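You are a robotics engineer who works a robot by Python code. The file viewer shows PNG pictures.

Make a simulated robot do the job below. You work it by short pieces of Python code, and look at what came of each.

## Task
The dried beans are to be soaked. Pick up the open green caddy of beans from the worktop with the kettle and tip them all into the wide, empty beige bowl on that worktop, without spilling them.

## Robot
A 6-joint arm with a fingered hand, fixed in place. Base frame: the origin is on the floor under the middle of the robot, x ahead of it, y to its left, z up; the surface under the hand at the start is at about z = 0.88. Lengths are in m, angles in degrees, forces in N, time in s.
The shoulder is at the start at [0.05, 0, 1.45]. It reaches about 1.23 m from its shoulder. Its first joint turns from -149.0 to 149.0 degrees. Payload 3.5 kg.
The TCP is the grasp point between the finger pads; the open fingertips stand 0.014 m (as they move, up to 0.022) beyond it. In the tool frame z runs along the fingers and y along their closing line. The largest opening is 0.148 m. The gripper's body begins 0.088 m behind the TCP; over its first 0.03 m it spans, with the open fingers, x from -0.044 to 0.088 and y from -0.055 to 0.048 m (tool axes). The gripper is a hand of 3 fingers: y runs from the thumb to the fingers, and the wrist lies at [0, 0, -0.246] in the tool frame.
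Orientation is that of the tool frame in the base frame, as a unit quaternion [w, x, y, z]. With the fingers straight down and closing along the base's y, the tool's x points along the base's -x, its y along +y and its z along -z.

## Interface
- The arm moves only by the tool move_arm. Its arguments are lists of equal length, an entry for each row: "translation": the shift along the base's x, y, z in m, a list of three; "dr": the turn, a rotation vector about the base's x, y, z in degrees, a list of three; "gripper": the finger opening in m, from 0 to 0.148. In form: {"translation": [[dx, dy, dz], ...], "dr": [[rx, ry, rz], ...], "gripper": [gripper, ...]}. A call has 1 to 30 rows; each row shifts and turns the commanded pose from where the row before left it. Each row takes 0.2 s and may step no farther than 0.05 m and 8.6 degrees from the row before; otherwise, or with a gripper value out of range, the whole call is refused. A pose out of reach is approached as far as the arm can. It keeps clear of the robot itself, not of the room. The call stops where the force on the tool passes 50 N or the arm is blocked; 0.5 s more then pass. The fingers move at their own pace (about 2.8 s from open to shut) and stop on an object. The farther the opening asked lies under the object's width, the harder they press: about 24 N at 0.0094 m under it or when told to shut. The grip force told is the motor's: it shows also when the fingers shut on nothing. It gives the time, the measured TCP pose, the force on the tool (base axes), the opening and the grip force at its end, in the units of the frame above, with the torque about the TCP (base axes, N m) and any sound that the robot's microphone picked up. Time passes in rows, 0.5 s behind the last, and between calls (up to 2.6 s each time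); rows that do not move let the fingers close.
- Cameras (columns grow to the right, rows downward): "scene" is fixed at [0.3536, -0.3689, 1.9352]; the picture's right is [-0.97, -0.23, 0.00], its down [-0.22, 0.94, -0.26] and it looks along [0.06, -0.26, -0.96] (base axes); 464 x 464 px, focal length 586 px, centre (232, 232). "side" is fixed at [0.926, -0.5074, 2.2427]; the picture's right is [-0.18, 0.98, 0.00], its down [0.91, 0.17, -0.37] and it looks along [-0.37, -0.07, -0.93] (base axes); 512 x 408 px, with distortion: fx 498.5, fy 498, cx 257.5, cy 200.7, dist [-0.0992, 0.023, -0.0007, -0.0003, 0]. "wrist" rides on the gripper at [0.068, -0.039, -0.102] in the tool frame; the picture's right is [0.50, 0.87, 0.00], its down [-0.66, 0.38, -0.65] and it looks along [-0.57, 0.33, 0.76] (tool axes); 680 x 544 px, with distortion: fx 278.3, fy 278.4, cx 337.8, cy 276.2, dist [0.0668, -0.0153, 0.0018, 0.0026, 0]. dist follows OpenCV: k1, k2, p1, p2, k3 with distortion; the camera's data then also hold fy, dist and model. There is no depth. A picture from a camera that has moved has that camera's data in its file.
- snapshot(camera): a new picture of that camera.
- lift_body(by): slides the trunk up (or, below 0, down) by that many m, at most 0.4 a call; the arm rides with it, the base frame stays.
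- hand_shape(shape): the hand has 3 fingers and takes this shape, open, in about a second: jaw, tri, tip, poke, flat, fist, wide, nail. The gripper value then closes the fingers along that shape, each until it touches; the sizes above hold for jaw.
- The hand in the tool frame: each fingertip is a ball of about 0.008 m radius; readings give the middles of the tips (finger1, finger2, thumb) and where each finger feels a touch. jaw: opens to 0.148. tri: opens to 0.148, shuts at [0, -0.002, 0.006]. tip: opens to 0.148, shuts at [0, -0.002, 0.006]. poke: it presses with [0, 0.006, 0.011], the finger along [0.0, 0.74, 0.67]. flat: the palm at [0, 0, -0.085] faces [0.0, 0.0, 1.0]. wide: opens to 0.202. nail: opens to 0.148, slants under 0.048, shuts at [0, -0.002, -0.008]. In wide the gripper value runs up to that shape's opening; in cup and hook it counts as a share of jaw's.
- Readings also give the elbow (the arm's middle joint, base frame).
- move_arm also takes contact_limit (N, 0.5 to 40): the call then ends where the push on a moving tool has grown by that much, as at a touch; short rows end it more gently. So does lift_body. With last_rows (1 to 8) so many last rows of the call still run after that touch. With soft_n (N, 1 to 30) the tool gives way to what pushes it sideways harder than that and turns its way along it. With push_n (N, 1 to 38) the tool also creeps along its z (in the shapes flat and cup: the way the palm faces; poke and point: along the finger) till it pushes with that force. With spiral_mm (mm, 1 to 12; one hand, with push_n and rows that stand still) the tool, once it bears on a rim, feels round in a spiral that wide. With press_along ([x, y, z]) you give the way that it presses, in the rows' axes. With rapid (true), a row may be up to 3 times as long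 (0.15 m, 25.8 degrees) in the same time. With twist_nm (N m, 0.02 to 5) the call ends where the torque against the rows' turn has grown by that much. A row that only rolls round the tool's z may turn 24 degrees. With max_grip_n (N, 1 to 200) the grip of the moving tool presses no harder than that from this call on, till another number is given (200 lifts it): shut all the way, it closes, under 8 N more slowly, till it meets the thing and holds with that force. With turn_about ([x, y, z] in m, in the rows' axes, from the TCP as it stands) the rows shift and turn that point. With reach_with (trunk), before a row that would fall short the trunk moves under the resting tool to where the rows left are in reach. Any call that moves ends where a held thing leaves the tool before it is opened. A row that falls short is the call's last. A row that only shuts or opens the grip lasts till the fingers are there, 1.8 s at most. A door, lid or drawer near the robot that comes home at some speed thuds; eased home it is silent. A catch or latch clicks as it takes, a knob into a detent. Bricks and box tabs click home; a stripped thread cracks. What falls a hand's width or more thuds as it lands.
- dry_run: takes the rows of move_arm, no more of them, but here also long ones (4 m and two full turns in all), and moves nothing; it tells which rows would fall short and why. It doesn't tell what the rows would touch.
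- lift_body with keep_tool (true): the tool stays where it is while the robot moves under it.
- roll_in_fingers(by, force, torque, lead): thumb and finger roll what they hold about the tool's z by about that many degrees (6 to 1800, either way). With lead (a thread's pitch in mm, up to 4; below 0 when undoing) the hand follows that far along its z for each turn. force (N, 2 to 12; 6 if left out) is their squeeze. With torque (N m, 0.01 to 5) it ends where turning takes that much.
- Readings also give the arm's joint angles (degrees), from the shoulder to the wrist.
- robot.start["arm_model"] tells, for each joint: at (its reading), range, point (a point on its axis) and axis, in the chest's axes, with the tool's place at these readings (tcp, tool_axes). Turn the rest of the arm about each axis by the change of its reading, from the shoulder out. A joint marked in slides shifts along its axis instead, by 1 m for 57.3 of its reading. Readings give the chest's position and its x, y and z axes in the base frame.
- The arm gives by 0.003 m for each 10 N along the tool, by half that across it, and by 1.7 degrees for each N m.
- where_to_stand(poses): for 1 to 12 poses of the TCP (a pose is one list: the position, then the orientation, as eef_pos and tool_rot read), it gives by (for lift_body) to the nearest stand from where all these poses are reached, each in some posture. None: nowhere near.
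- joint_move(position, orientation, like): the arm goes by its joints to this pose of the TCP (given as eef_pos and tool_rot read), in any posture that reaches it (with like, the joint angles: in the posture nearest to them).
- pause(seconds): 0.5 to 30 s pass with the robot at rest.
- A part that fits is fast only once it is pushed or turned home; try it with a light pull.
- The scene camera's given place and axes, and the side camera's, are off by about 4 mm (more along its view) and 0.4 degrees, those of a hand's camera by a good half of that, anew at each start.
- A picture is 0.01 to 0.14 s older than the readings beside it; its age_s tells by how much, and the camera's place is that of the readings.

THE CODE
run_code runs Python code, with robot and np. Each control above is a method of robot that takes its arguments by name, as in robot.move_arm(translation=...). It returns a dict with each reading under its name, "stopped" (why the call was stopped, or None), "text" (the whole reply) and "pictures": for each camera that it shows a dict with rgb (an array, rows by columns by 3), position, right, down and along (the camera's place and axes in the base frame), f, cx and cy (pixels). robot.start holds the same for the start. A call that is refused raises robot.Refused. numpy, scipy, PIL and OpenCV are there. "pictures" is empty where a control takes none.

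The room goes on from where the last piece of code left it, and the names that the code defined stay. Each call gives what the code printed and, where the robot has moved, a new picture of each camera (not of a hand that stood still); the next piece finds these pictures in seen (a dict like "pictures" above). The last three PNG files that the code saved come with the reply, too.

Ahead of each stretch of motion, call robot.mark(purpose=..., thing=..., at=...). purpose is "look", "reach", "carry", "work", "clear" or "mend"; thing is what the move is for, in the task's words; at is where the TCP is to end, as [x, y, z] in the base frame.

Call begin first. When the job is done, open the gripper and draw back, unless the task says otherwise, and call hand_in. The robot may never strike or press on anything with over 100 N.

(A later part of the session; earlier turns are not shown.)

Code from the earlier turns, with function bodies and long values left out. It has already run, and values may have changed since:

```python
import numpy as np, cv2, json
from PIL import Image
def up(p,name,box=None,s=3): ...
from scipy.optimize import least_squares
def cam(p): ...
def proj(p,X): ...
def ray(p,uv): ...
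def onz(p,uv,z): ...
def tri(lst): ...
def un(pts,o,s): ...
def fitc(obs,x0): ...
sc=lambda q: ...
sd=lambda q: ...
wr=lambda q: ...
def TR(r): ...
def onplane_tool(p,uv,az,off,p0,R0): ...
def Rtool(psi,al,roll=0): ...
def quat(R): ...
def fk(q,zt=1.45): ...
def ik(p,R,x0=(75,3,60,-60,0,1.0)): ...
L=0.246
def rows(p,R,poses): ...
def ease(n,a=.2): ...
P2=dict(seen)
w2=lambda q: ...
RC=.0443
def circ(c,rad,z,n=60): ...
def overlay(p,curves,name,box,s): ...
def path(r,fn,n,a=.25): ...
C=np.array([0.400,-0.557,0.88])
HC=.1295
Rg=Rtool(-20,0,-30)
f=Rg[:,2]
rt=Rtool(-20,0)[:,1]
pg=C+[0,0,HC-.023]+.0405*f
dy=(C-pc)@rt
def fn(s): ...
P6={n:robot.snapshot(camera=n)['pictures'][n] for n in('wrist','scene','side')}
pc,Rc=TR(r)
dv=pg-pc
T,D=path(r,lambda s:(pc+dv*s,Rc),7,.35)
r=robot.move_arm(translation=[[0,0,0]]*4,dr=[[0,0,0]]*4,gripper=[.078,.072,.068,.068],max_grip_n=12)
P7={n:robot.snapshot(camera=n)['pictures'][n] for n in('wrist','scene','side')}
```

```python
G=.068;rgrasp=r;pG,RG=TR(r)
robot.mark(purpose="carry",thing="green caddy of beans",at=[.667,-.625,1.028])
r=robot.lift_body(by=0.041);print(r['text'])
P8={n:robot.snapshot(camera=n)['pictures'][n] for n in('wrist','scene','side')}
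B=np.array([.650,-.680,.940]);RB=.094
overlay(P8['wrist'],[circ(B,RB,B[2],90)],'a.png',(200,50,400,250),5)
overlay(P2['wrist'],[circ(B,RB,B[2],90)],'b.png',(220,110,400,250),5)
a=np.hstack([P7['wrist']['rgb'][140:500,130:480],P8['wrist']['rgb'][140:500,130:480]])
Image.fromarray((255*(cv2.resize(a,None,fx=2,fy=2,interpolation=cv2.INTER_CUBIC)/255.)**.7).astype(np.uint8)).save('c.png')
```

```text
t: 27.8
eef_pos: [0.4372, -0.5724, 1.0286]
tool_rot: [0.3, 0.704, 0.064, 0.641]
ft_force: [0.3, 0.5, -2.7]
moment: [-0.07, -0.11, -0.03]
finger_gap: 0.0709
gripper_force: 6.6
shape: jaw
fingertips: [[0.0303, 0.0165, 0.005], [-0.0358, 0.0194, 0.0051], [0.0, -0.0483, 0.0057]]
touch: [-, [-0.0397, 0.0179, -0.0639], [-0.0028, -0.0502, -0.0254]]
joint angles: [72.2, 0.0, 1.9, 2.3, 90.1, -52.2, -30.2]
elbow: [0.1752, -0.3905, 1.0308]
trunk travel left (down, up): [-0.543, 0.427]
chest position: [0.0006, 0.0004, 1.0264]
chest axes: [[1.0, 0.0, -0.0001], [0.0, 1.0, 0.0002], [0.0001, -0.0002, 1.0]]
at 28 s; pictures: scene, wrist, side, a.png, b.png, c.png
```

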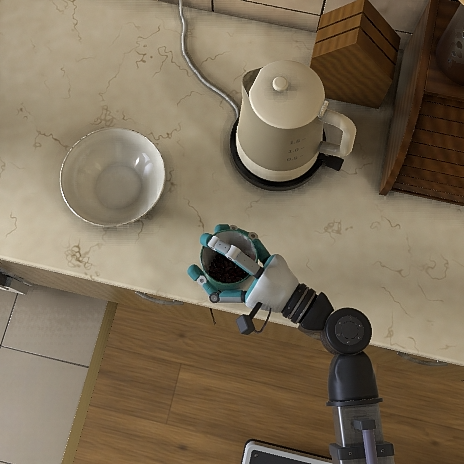

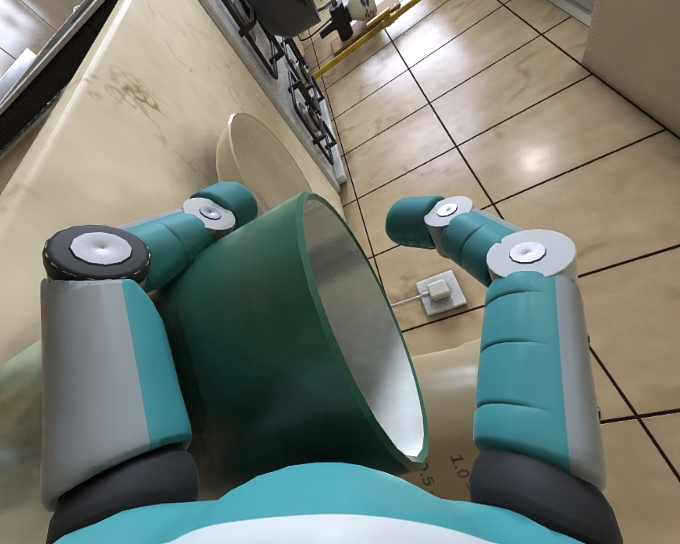

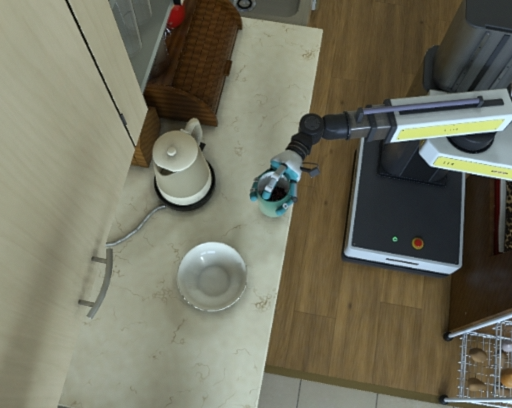

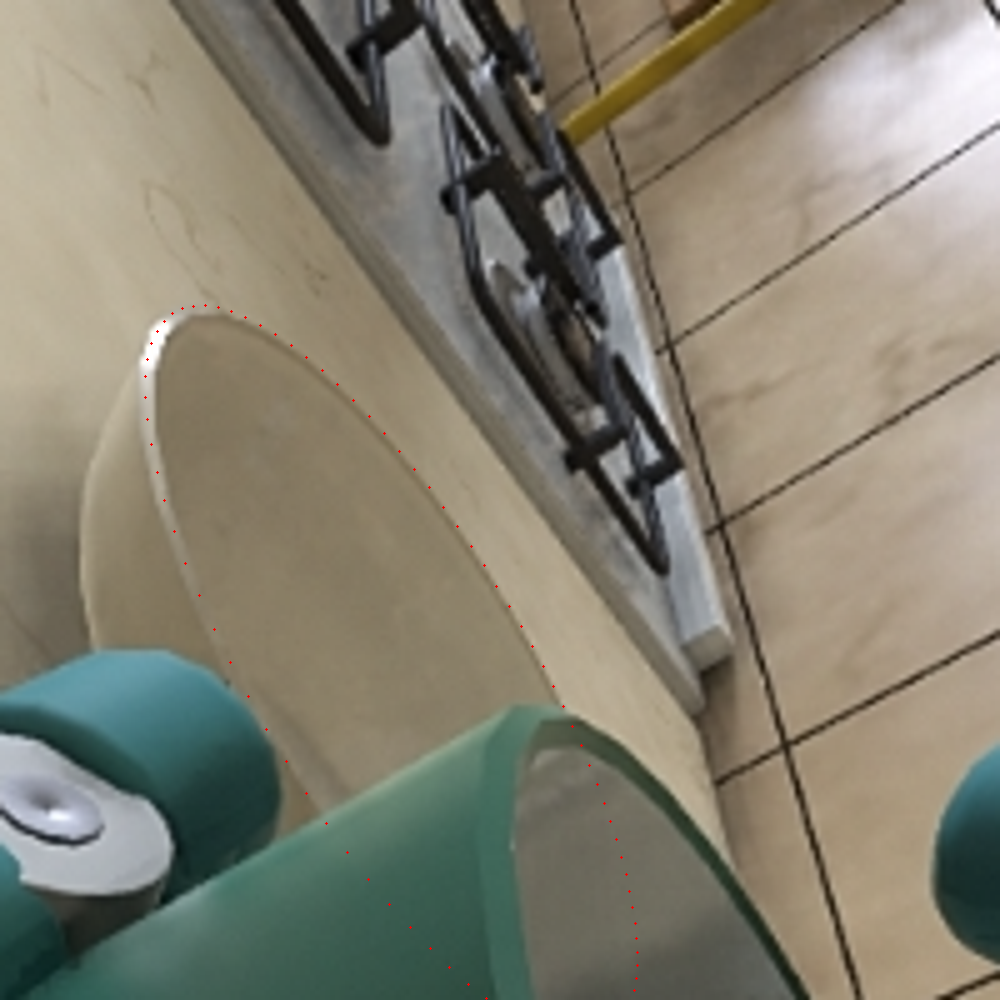

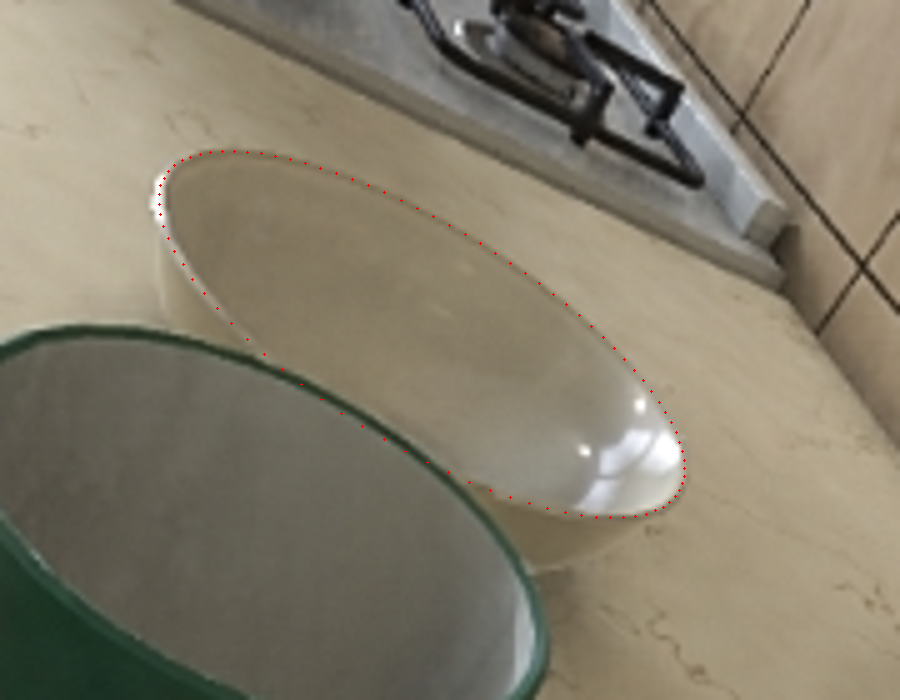

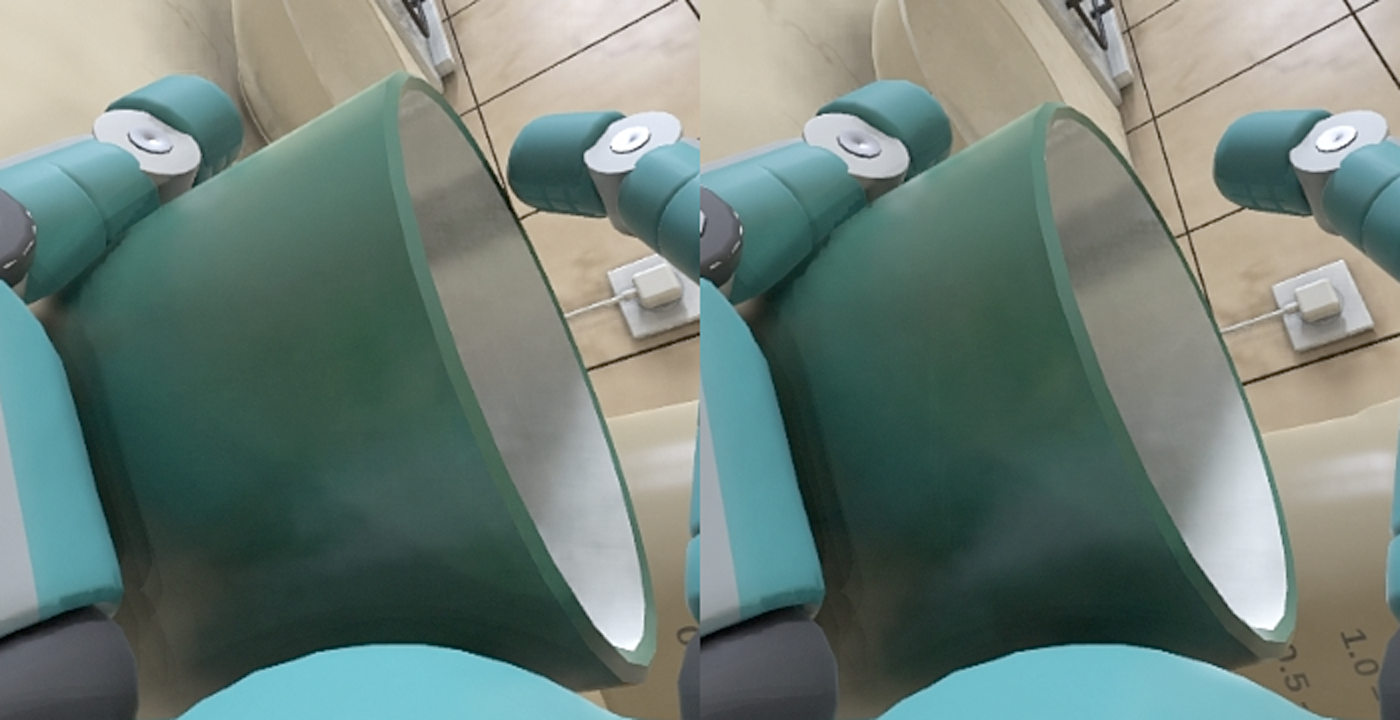

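```python
from scipy import ndimage as ndi
def mouth(p,seed):
    im=cv2.GaussianBlur(p['rgb'].astype(np.float32),(0,0),.7)
    g=(im[...,1]-im[...,0])/(im.sum(2)/3+10)
    m=g<.10
    m=ndi.binary_opening(m,iterations=2)
    lab,_=ndi.label(m);k=lab==lab[seed[1],seed[0]]
    k=ndi.binary_fill_holes(k)
    cs,_=cv2.findContours(k.astype(np.uint8),cv2.RETR_EXTERNAL,cv2.CHAIN_APPROX_NONE)
    return max(cs,key=len)[:,0].astype(float),k.sum()
U=np.array([np.cos(np.radians(30)),np.sin(np.radians(30)),0]);V=np.array([-np.sin(np.radians(30)),np.cos(np.radians(30)),0]);Z=np.array([0,0,1.])  # up, right, forward in tool
def seat(p,rr,seed,rad=None,pts=None):
    uv,n=(mouth(p,seed) if pts is None else (np.array(pts,float),0));pp,RR=TR(rr)
    c,v=ray(p,uv[::3] if pts is None else uv);c=RR.T@(c-pp);v=v@RR
    def res(x):
        nn=U+x[3]*V+x[4]*Z if rad else U.copy();nn=nn/np.linalg.norm(nn);o=x[0]*U+x[1]*V+x[2]*Z
        t=((o-c)@nn)/(v@nn);X=c+v*t[:,None]
        return np.r_[np.linalg.norm(X-o,axis=1)-(rad or .0415)]/x[0]*.02 if False else (np.linalg.norm(X-o,axis=1)-(rad or .0415))
    o=least_squares(res,[.018,0,-.04,0,0],loss='soft_l1',f_scale=.001)
    return n,o.x[:3].round(4),np.degrees(o.x[3:]).round(1),np.abs(o.fun).mean().round(5)
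print(seat(P6['wrist'],dict(eef_pos=[0.4065,-0.5578,0.9873],tool_rot=[0.298,0.704,0.062,0.641]),(385,260),.0415))
print(seat(P7['wrist'],rgrasp,(395,330),.0415))
print(seat(P8['wrist'],r,(365,320),.0415))
print(seat(robot.snapshot(camera='wrist')['pictures']['wrist'],r,(365,320),.0415))
up(P8['scene'],'a.png',(170,210,330,350),7);up(P8['side'],'b.png',(230,140,340,240),9)
```

```text
(np.int64(342922), array([ 0.0368, -0.0362, -0.0723]), array([0.3, 2.4]), np.float64(0.0))
(np.int64(281477), array([ 0.0374, -0.0381, -0.0742]), array([2.5, 0.9]), np.float64(0.0))
(np.int64(290595), array([ 0.037 , -0.0369, -0.073 ]), array([3.1, 0.1]), np.float64(0.0))
(np.int64(290647), array([ 0.0404, -0.0368, -0.073 ]), array([-0.9, -2.4]), np.float64(0.0))
at 28 s; pictures: a.png, b.png
```

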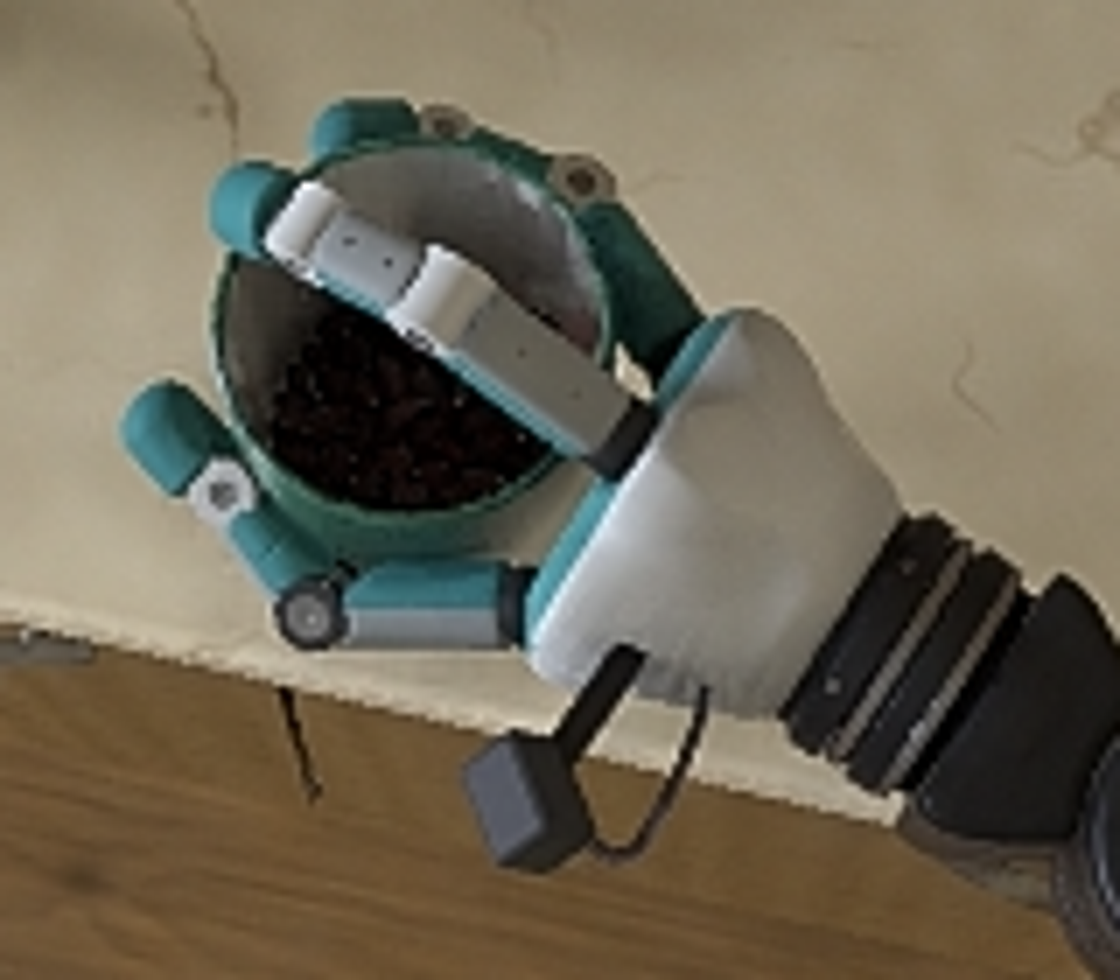

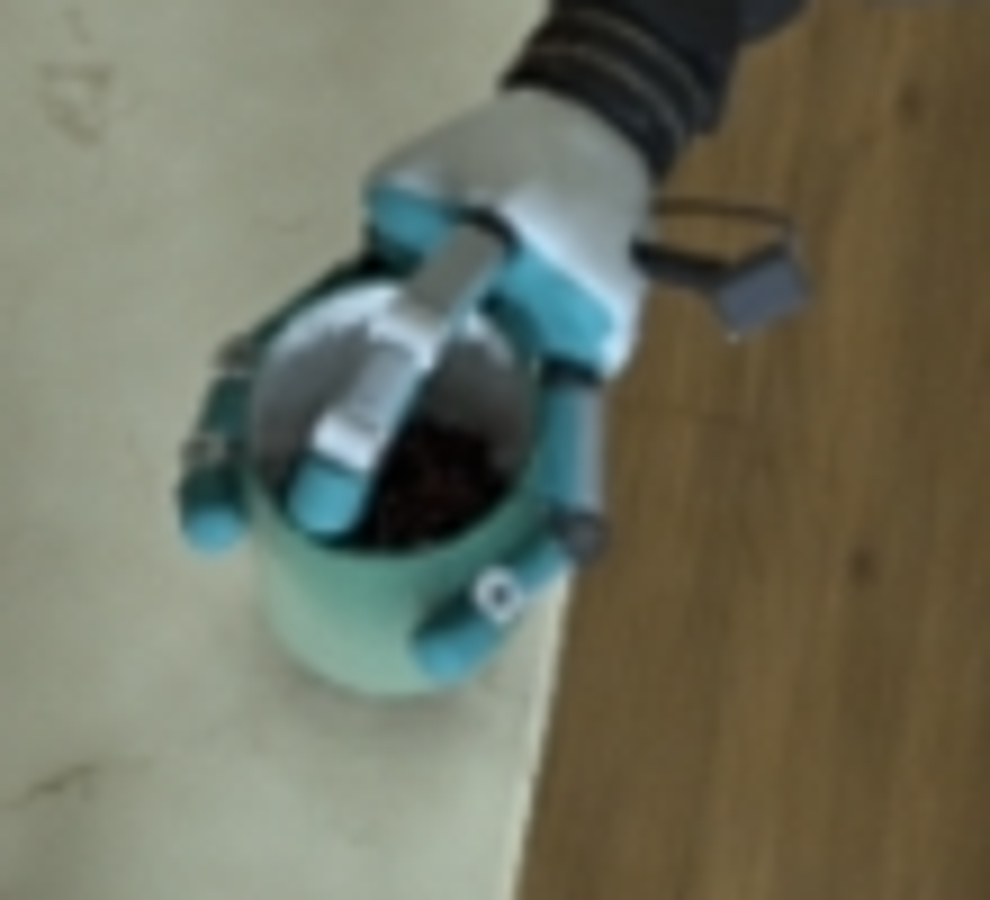

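```python
def mouthpts(x,rad=.0415,n=48):
    nn=U+x[3]*V+x[4]*Z;nn=nn/np.linalg.norm(nn);o=x[0]*U+x[1]*V+x[2]*Z
    a=np.cross(nn,Z);a/=np.linalg.norm(a);b=np.cross(nn,a);t=np.linspace(0,2*np.pi,n,endpoint=False)
    return o+rad*(np.outer(np.cos(t),a)+np.outer(np.sin(t),b))
def seat2(p,rr,uv,x0=(.018,0,-.04,0,0),rad=.0415):
    pp,RR=TR(rr)
    def res(x):
        q=proj(p,pp+mouthpts(x,rad,180)@RR.T);e=np.roll(q,-1,0)-q
        d=uv[:,None]-q[None];t=np.clip((d*e).sum(2)/(e*e).sum(1),0,1);dd=d-t[...,None]*e
        k=np.linalg.norm(dd,axis=2).argmin(1);i=np.arange(len(uv))
        return np.linalg.norm(dd[i,k],axis=1)*np.sign(e[k,0]*dd[i,k,1]-e[k,1]*dd[i,k,0])
    o=least_squares(res,x0,x_scale=[.001,.001,.001,.02,.02]);print(o.x[:3].round(4),np.degrees(o.x[3:]).round(1),np.abs(o.fun).mean().round(2));return o.x
a7=un([(412,92),(402,130),(410,200),(440,310),(490,440),(550,560),(600,635),(630,650),(645,625),(632,530),(595,400),(550,280),(490,160),(445,100)],(130,140),2)
a8=un(np.array([(1060,120),(1046,160),(1058,240),(1095,350),(1150,480),(1205,570),(1255,620),(1280,622),(1287,580),(1265,460),(1225,340),(1175,230),(1115,150),(1085,123)])-[700,0],(130,140),2)
x7=seat2(P7['wrist'],rgrasp,a7);x8=seat2(P8['wrist'],r,a8)
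pc,Rc=TR(r)
overlay(P8['wrist'],[pc+mouthpts(x8)@Rc.T],'a.png',(260,170,460,490),4)
```

```text
[ 0.023 -0.003 -0.04 ] [ 0.3 -0.5] 0.49
[ 0.0128 -0.0002 -0.0353] [1.  3.2] 0.71
at 28 s; pictures: a.png
```

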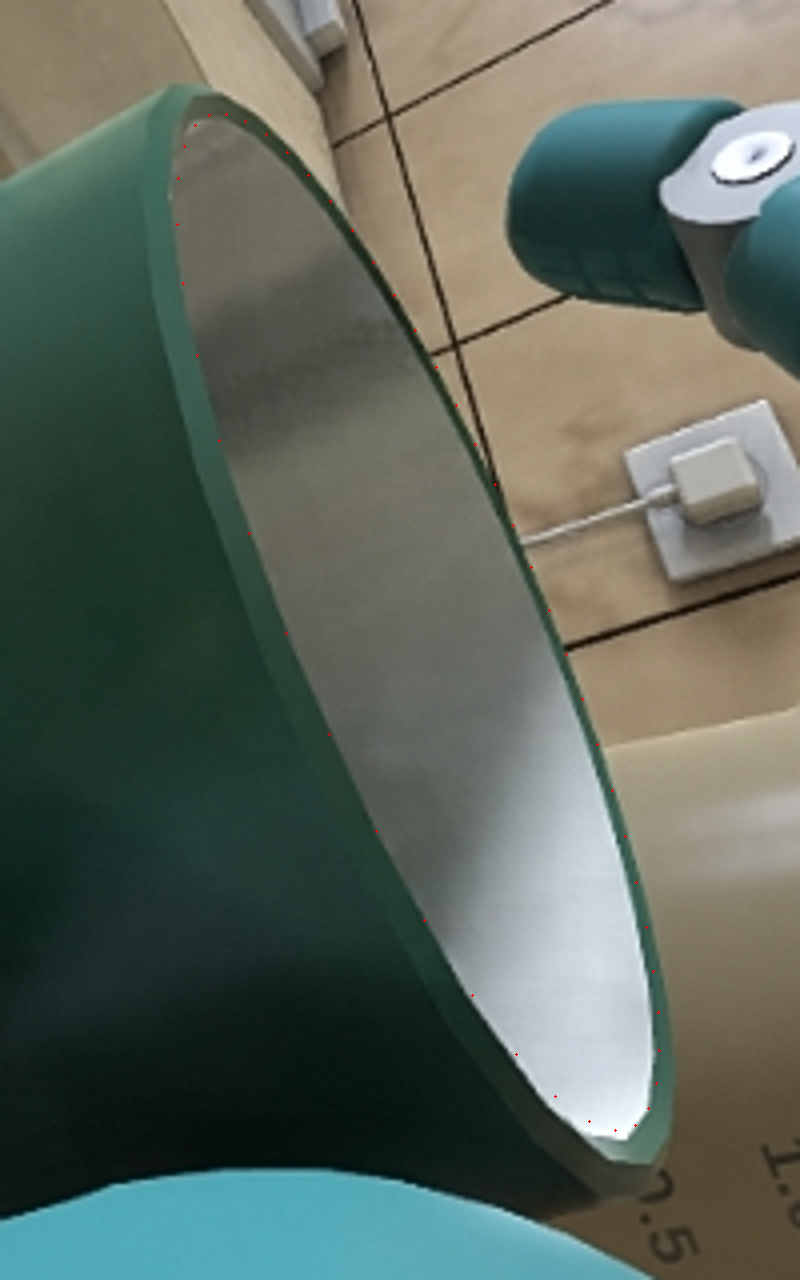

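```python
G=.056
r=robot.move_arm(translation=[[0,0,0]]*4,dr=[[0,0,0]]*4,gripper=[.062,G,G,G],max_grip_n=22);print(r['text'])
P9={n:robot.snapshot(camera=n)['pictures'][n] for n in('wrist','scene','side')}
pc,Rc=TR(r)
overlay(P9['wrist'],[pc+mouthpts(x8)@Rc.T],'a.png',(260,170,460,490),4)
```

```text
t: 29.6
eef_pos: [0.4372, -0.5724, 1.0288]
tool_rot: [0.299, 0.704, 0.064, 0.641]
ft_force: [0.0, 0.5, -1.4]
mean force: [0.1, -0.05, -2.84]
moment: [-0.05, -0.06, 0.01]
finger_gap: 0.0624
gripper_force: 17.1
shape: jaw
fingertips: [[0.0156, 0.0092, -0.0004], [-0.0293, 0.0169, 0.0032], [0.0, -0.0436, 0.0052]]
touch: [[0.0097, 0.0061, 0.0037], [-0.0395, 0.0179, -0.0654], [-0.0032, -0.0479, -0.0225]]
joint angles: [72.2, 0.0, 1.9, 2.3, 90.1, -52.2, -30.2]
elbow: [0.1752, -0.3905, 1.0308]
joints allow a turn about the tool's z of: [200.0, -140.0]
trunk travel left (down, up): [-0.543, 0.427]
chest position: [0.0006, 0.0004, 1.0264]
chest axes: [[1.0, 0.0, -0.0001], [0.0, 1.0, 0.0002], [0.0001, -0.0002, 1.0]]
at 30 s; pictures: scene, wrist, side, a.png
```

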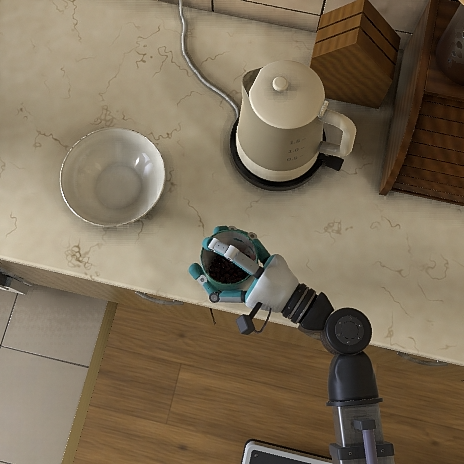

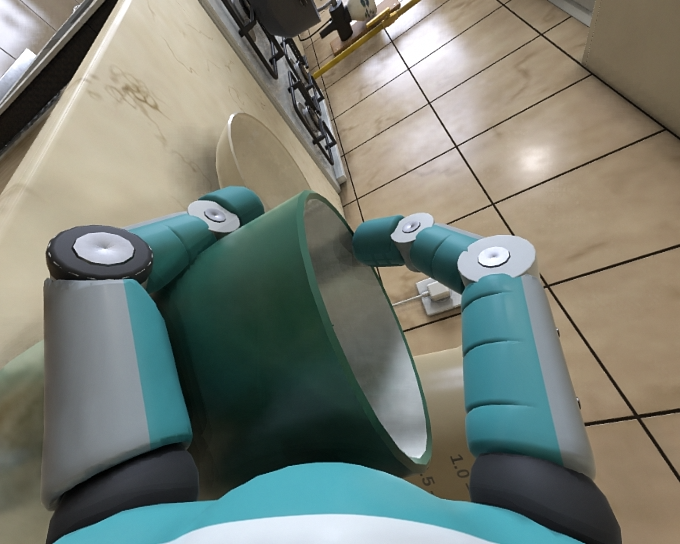

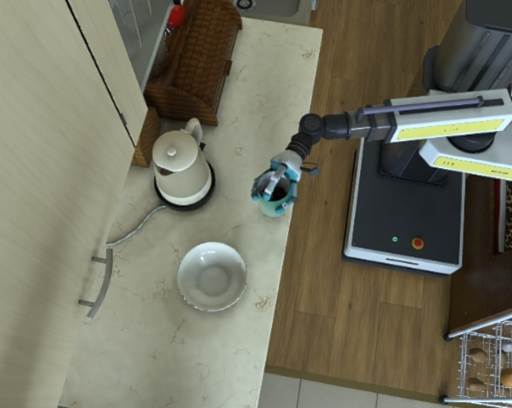

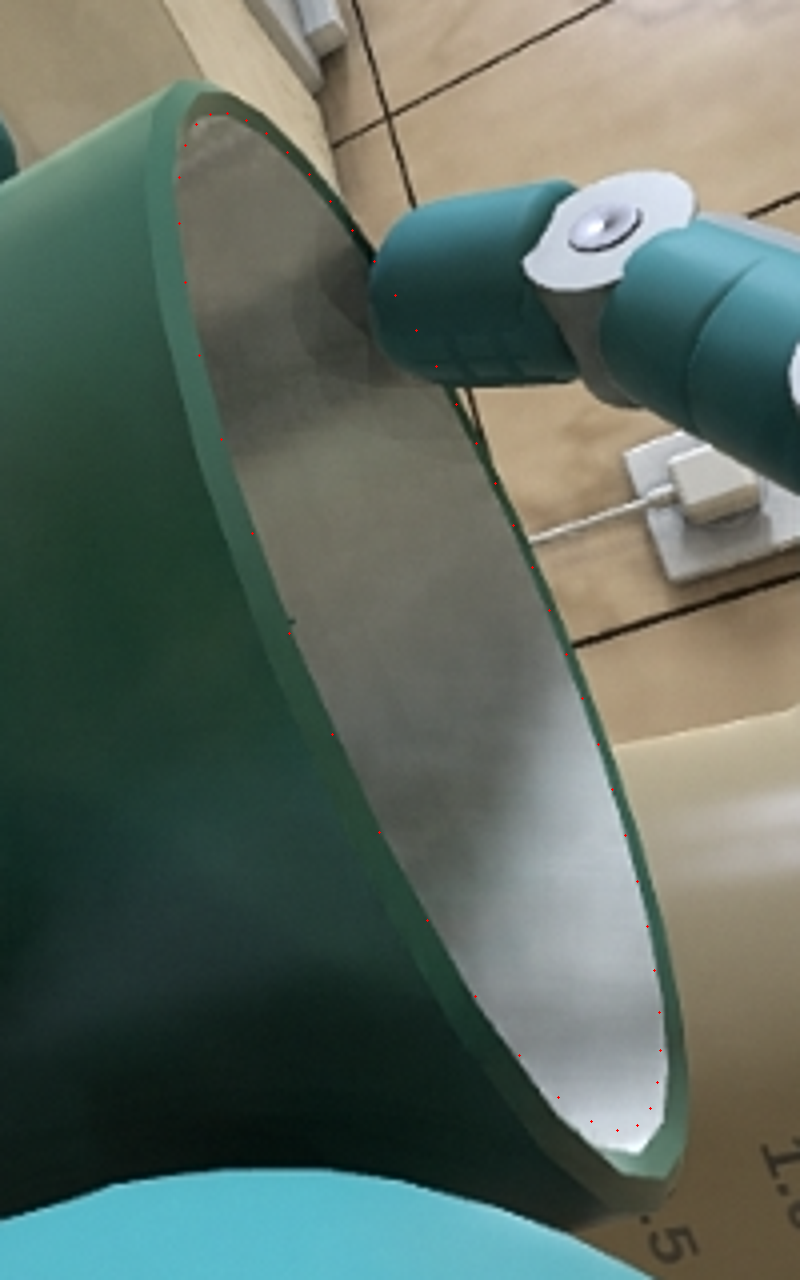

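```python
xs=np.array([.0135,0.001,-.036,np.radians(1),np.radians(3)])
nn=U+xs[3]*V+xs[4]*Z;nn/=np.linalg.norm(nn)
cadpts=np.vstack([mouthpts(xs,RC,48)-nn*h for h in np.linspace(0,HC,20)]);lip=mouthpts(xs,.0425,96)
def fing(az,js):
    e=np.array([np.cos(np.radians(az)),np.sin(np.radians(az)),0]);J=[e*a+Z*b for a,b in js]
    return np.vstack([np.linspace(J[i],J[i+1],8) for i in range(3)])
fpts=np.vstack([fing(30,[(.036,-.092),(.056,-.047),(.038,-.02),(.018,0)]),fing(150,[(.036,-.092),(.063,-.05),(.052,-.019),(.034,.003)]),fing(-90,[(.036,-.092),(.066,-.05),(.057,-.019),(.044,.005)])])
t=np.linspace(0,2*np.pi,36);body=np.vstack([np.c_[rr*np.cos(t),rr*np.sin(t),np.full(36,z)] for z,rr in[(-.088,.052),(-.1,.052),(-.12,.048),(-.136,.044),(-.17,.036),(-.21,.04),(-.246,.052)]])
prof=np.array([(.0,.885),(.042,.885),(.06,.893),(.075,.906),(.087,.923),(.094,.940)]);prof=np.vstack([np.linspace(prof[i],prof[i+1],12) for i in range(5)])
def clear(p,R):
    o=[]
    for X,rad in((cadpts,0),(fpts,.011),(body,0)):
        Y=p+X@R.T;rz=np.c_[np.hypot(Y[:,0]-B[0],Y[:,1]-B[1]),Y[:,2]]
        o.append(np.linalg.norm(rz[:,None]-prof[None],axis=2).min()-rad)
    Y=p+np.vstack([cadpts,fpts,body])@R.T
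    return np.round(o+[Y[:,2].min()-.88,np.hypot(Y[:,0]-.36,Y[:,1]-.835).min()-.105],3)
pc,Rc=TR(r);WZ=(pc-L*Rc[:,2])[2];print(WZ)
def pose(Axy,th,al=0,psi=-20):
    R=Rtool(psi,al,th-30);p=np.r_[Axy,0]+.036*R[:,2];p[2]=WZ+L*R[2,2];return p,R
from scipy.interpolate import PchipInterpolator as Pch,CubicSpline
TH=[50,65,75,85,95,110,125,135]
Aoff=Pch(TH,[-.130,-.100,-.077,-.055,-.039,-.024,-.010,-.003]);AL=Pch(TH,[0,0,0,.8,2.5,4.5,5.5,5.5])
def pour(th): return pose(B[:2]+rt[:2]*float(Aoff(th)),th,float(AL(th)))
A0=(pc-.036*Rc[:,2])[:2];A1=B[:2]+rt[:2]*float(Aoff(70))
def bez(s,Pts):
    Q=[np.array(q,float) for q in Pts]
    while len(Q)>1: Q=[(1-s)*a+s*b for a,b in zip(Q,Q[1:])]
    return Q[0]
def carry(s): return pose(bez(s,[A0,A0+[.10,.03],A1-rt[:2]*.085-f[:2]*.04,A1]),70*s)
for s in np.linspace(0,1,11):
    p,R=carry(s);print(round(s,1),p.round(3),clear(p,R))
for th in range(70,136,5):
    p,R=pour(th);Y=p+lip@R.T;l=Y[Y[:,2].argmin()];print(th,p.round(3),clear(p,R),'lip',round((l-B)@rt,3),round((l-B)@f,3),round(l[2]-B[2],3),'tilt',np.degrees(np.arccos((R@nn)[2])).round(1))
T,D=path(r,carry,22,.25);print(np.linalg.norm(T,axis=1).max(),np.linalg.norm(D,axis=1).max())
T2,D2=rows(*carry(1),[pour(th) for th in np.linspace(78,135,8)])
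print(robot.dry_run(translation=T+T2,dr=D+D2,gripper=[G]*30)['text'])
```

```text
1.028659779158675
0.0 [ 0.437 -0.573  1.029] [0.141 0.146 0.234 0.03  1.177]
0.1 [ 0.469 -0.564  1.029] [0.119 0.122 0.209 0.027 1.165]
0.2 [ 0.504 -0.556  1.029] [0.099 0.098 0.182 0.025 1.155]
0.3 [ 0.539 -0.549  1.029] [0.082 0.079 0.156 0.024 1.147]
0.4 [ 0.575 -0.545  1.029] [0.07  0.063 0.13  0.025 1.143]
0.5 [ 0.61  -0.544  1.029] [0.061 0.049 0.108 0.028 1.142]
0.6 [ 0.642 -0.547  1.029] [0.056 0.041 0.088 0.033 1.146]
0.7 [ 0.669 -0.554  1.029] [0.051 0.036 0.071 0.04  1.155]
0.8 [ 0.692 -0.566  1.029] [0.047 0.03  0.056 0.048 1.169]
0.9 [ 0.707 -0.584  1.029] [0.042 0.023 0.044 0.057 1.188]
1.0 [ 0.714 -0.609  1.029] [0.037 0.016 0.037 0.068 1.214]
70 [ 0.714 -0.609  1.029] [0.037 0.016 0.037 0.068 1.214] lip -0.062 -0.0 0.052 tilt 71.0
75 [ 0.71  -0.62   1.029] [0.037 0.017 0.037 0.077 1.224] lip -0.053 0.0 0.05 tilt 76.0
80 [ 0.706 -0.631  1.028] [0.037 0.018 0.036 0.085 1.234] lip -0.045 -0.0 0.047 tilt 81.0
85 [ 0.703 -0.641  1.025] [0.038 0.02  0.035 0.089 1.244] lip -0.038 -0.001 0.044 tilt 86.0
90 [ 0.7   -0.649  1.022] [0.039 0.021 0.035 0.089 1.252] lip -0.033 -0.001 0.039 tilt 91.1
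95 [ 0.697 -0.656  1.018] [0.04  0.022 0.034 0.089 1.258] lip -0.03 0.001 0.035 tilt 96.1
100 [ 0.695 -0.661  1.015] [0.042 0.024 0.033 0.088 1.264] lip -0.029 0.0 0.032 tilt 101.1
105 [ 0.694 -0.665  1.012] [0.044 0.025 0.032 0.086 1.268] lip -0.028 -0.0 0.029 tilt 106.2
110 [ 0.692 -0.67   1.009] [0.048 0.027 0.031 0.084 1.272] lip -0.027 -0.001 0.027 tilt 111.2
115 [ 0.69  -0.674  1.007] [0.051 0.031 0.03  0.083 1.277] lip -0.026 -0.001 0.026 tilt 116.1
120 [ 0.689 -0.679  1.006] [0.055 0.034 0.03  0.082 1.281] lip -0.025 -0.001 0.025 tilt 121.1
125 [ 0.687 -0.683  1.005] [0.06  0.039 0.029 0.082 1.285] lip -0.025 -0.001 0.026 tilt 126.1
130 [ 0.686 -0.686  1.005] [0.064 0.044 0.029 0.082 1.288] lip -0.025 -0.001 0.027 tilt 131.1
135 [ 0.685 -0.689  1.005] [0.068 0.047 0.029 0.082 1.291] lip -0.025 -0.001 0.029 tilt 136.1
0.02209010646283776 4.230769230769234
every row is in reach
fingertips at the last pose, as now bent (base frame): [[0.68, -0.7, 0.993], [0.698, -0.659, 0.995], [0.69, -0.702, 1.045]]
at 30 s; pictures: scene, wrist, side
```

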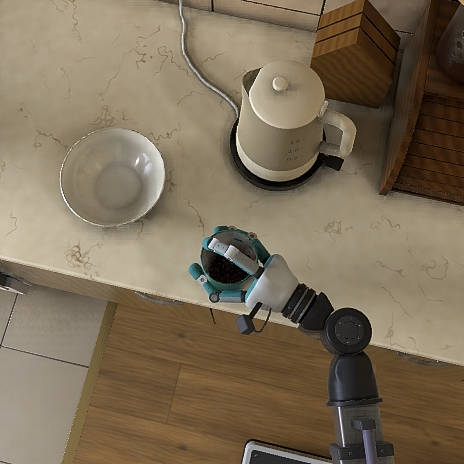

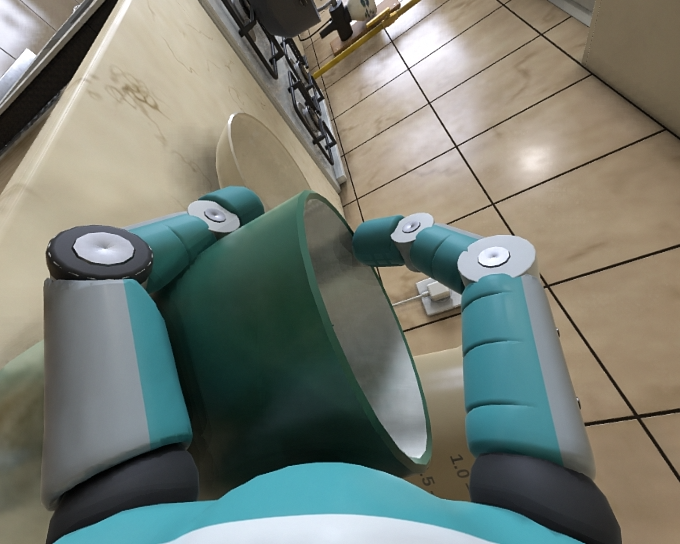

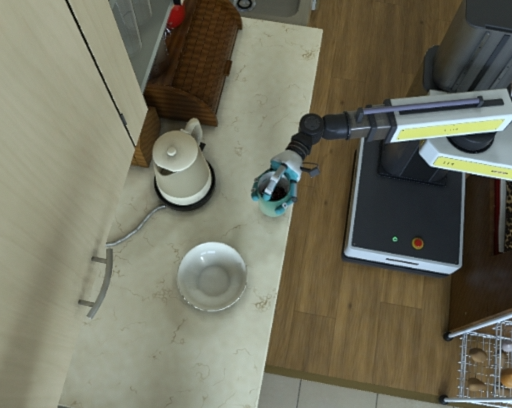

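```python
robot.mark(purpose="carry",thing="green caddy of beans",at=[float(v) for v in carry(1)[0]])
T,D=path(r,carry,24,.25)
r=robot.move_arm(translation=T,dr=D,gripper=[G]*24);print(r['text'])
def look(r):
    Q={n:robot.snapshot(camera=n)['pictures'][n] for n in('wrist','scene','side')}
    up(Q['scene'],'a.png',(0,110,220,310),5);up(Q['side'],'b.png',(160,200,320,340),7)
    pc,Rc=TR(r);overlay(Q['wrist'],[pc+mouthpts(xs)@Rc.T,circ(B,RB,B[2],90)],'c.png',(200,100,680,544),2)
    return Q
Q=look(r)
```

```text
t: 34.8
eef_pos: [0.7153, -0.6088, 1.0281]
tool_rot: [-0.121, 0.613, -0.352, 0.697]
ft_force: [-0.2, -0.2, -3.3]
moment: [-0.22, -0.04, 0.0]
finger_gap: 0.0633
gripper_force: 17.8
shape: jaw
fingertips: [[0.0157, 0.0051, -0.0011], [-0.0297, 0.0155, 0.0037], [0.0, -0.0436, 0.0052]]
touch: [[0.0121, 0.0027, 0.0038], [-0.0387, 0.0178, -0.0661], [-0.0031, -0.0479, -0.0237]]
joint angles: [50.4, 0.0, 6.7, 7.1, 90.0, -30.4, 39.8]
elbow: [0.4191, -0.4487, 1.0266]
joints allow a turn about the tool's z of: [130.0, -210.0]
trunk travel left (down, up): [-0.543, 0.427]
chest position: [0.0007, 0.0004, 1.0262]
chest axes: [[1.0, 0.0, -0.0002], [0.0, 1.0, 0.0002], [0.0002, -0.0002, 1.0]]
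at 35 s; pictures: scene, wrist, side, a.png, b.png, c.png
```

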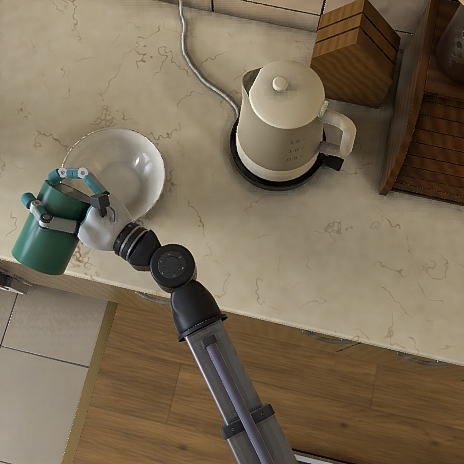

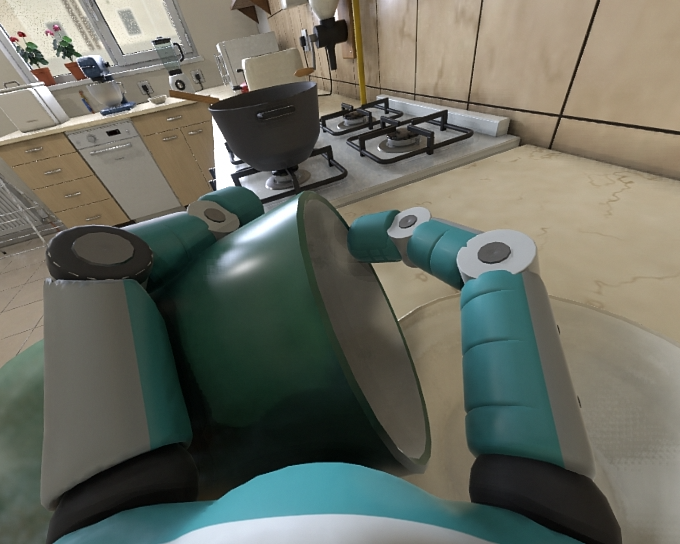

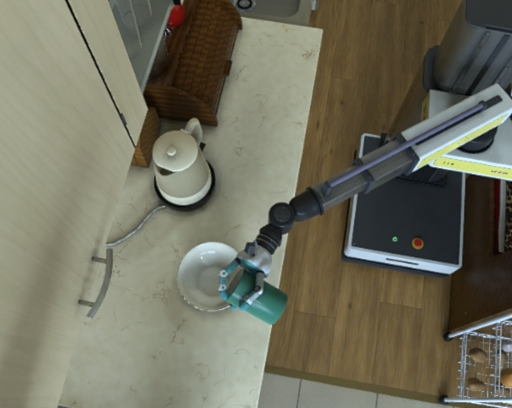

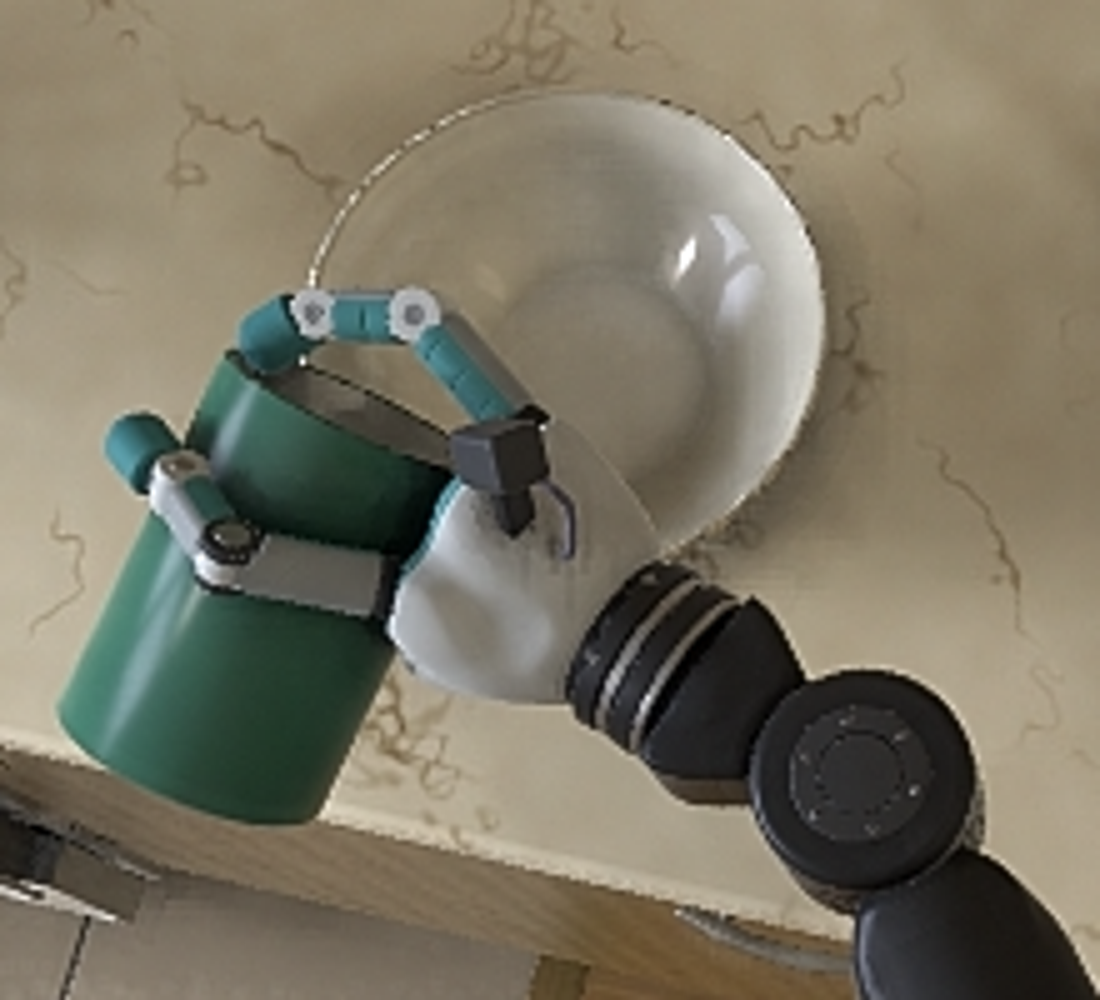

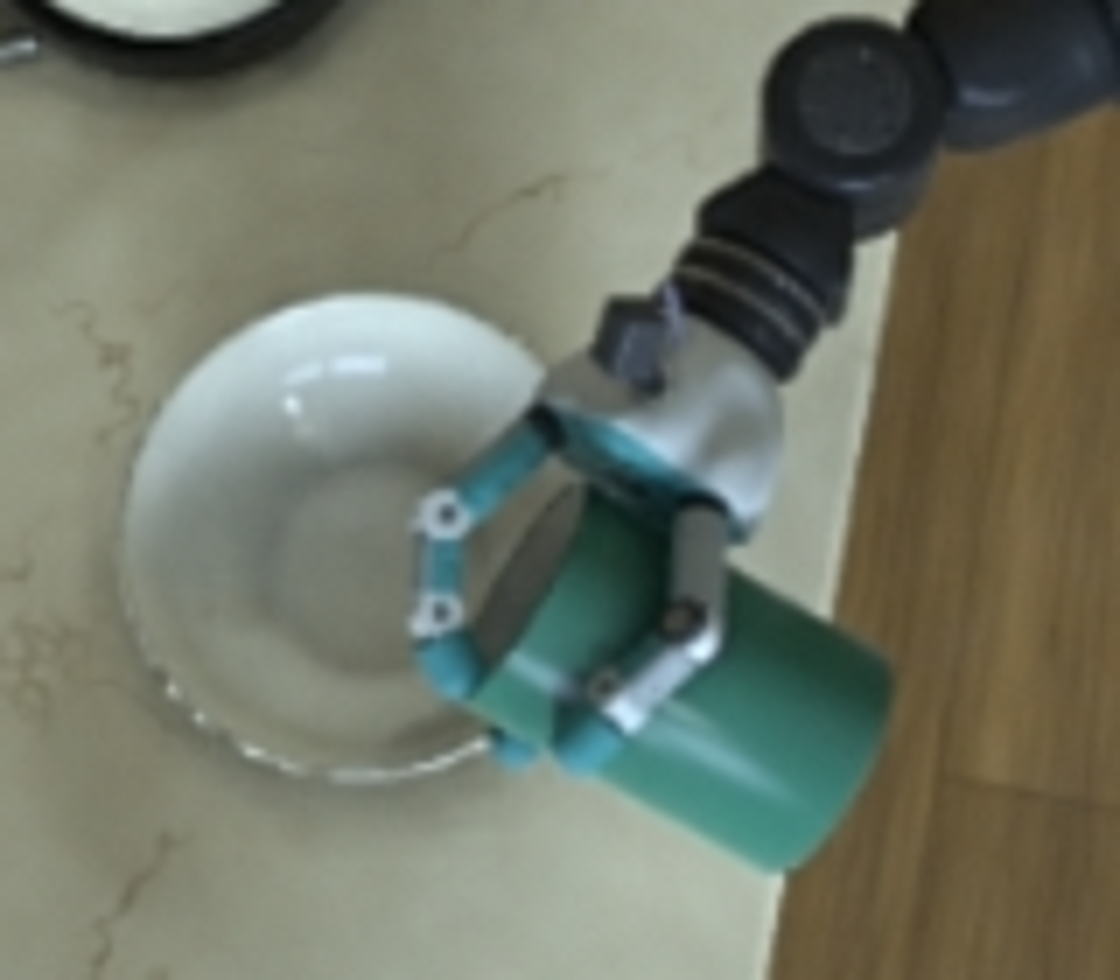

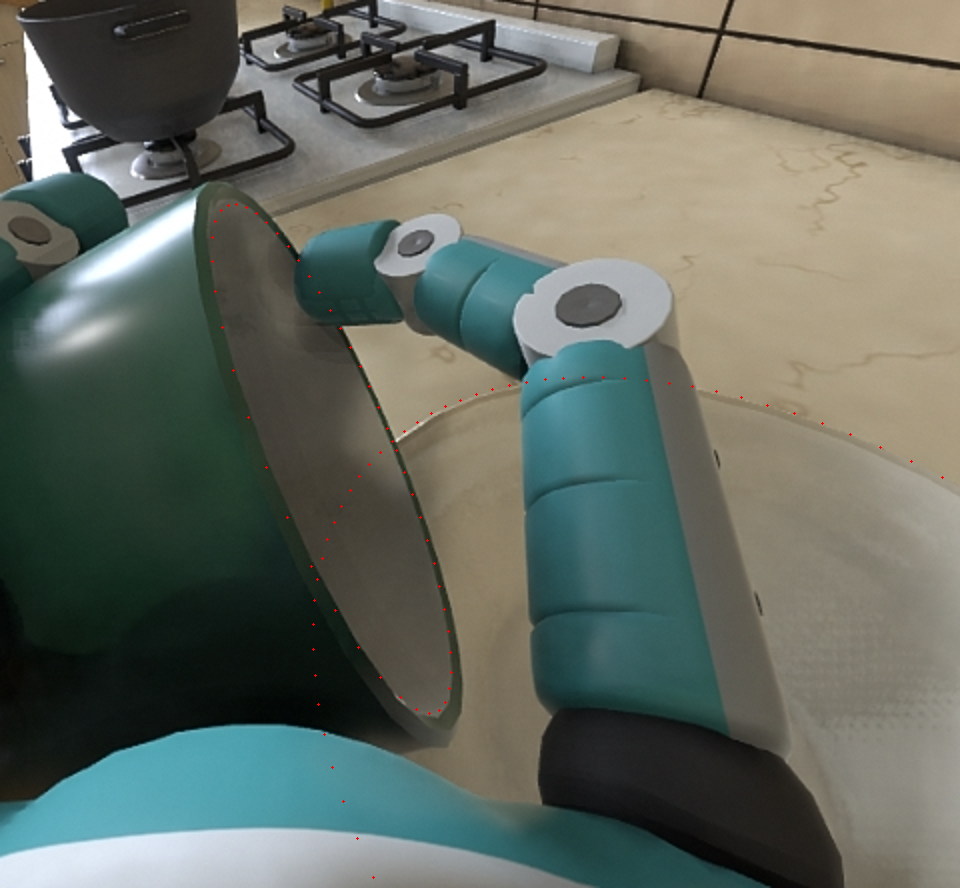

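```python
AL=Pch([50,65,70,75,85,95,110,125,135],[0,0,0,.8,3,4.8,6.5,7.3,7.3])
print([clear(*pour(th))[:3].min() for th in range(70,136,5)])
robot.mark(purpose="work",thing="green caddy of beans",at=[float(v) for v in pour(132)[0]])
ths=np.r_[71.5,74,77,80,83,85.5,np.arange(87.5,104.1,1.1)]
pc,Rc=TR(r);T,D=rows(pc,Rc,[pour(th) for th in ths]);print(len(T),ths[-1])
r=robot.move_arm(translation=T,dr=D,gripper=[G]*len(T));print(r['text'])
Q=look(r)
```

```text
[np.float64(0.016), np.float64(0.014), np.float64(0.013), np.float64(0.013), np.float64(0.014), np.float64(0.016), np.float64(0.017), np.float64(0.019), np.float64(0.022), np.float64(0.025), np.float64(0.026), np.float64(0.025), np.float64(0.025), np.float64(0.026)]
22 103.99999999999991
t: 39.5
eef_pos: [0.6926, -0.6647, 1.0025]
tool_rot: [-0.305, 0.507, -0.544, 0.595]
ft_force: [0.3, 1.0, -2.8]
moment: [-0.19, 0.0, -0.01]
finger_gap: 0.0591
gripper_force: 8.3
shape: jaw
fingertips: [[0.0179, 0.01, 0.0026], [-0.0264, 0.0212, 0.004], [0.0006, -0.0427, 0.0061]]
touch: [[0.0122, 0.0068, 0.0043], [-0.0383, 0.0193, -0.0652], [-0.003, -0.0478, -0.024]]
joint angles: [54.6, 0.0, 7.7, 8.0, 79.4, -35.3, 82.8]
elbow: [0.4051, -0.5005, 1.0296]
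joints allow a turn about the tool's z of: [90.0, -250.0]
trunk travel left (down, up): [-0.543, 0.427]
chest position: [0.0006, 0.0004, 1.0264]
chest axes: [[1.0, 0.0, -0.0001], [0.0, 1.0, 0.0003], [0.0001, -0.0003, 1.0]]
at 40 s; pictures: scene, wrist, side, a.png, b.png, c.png
```

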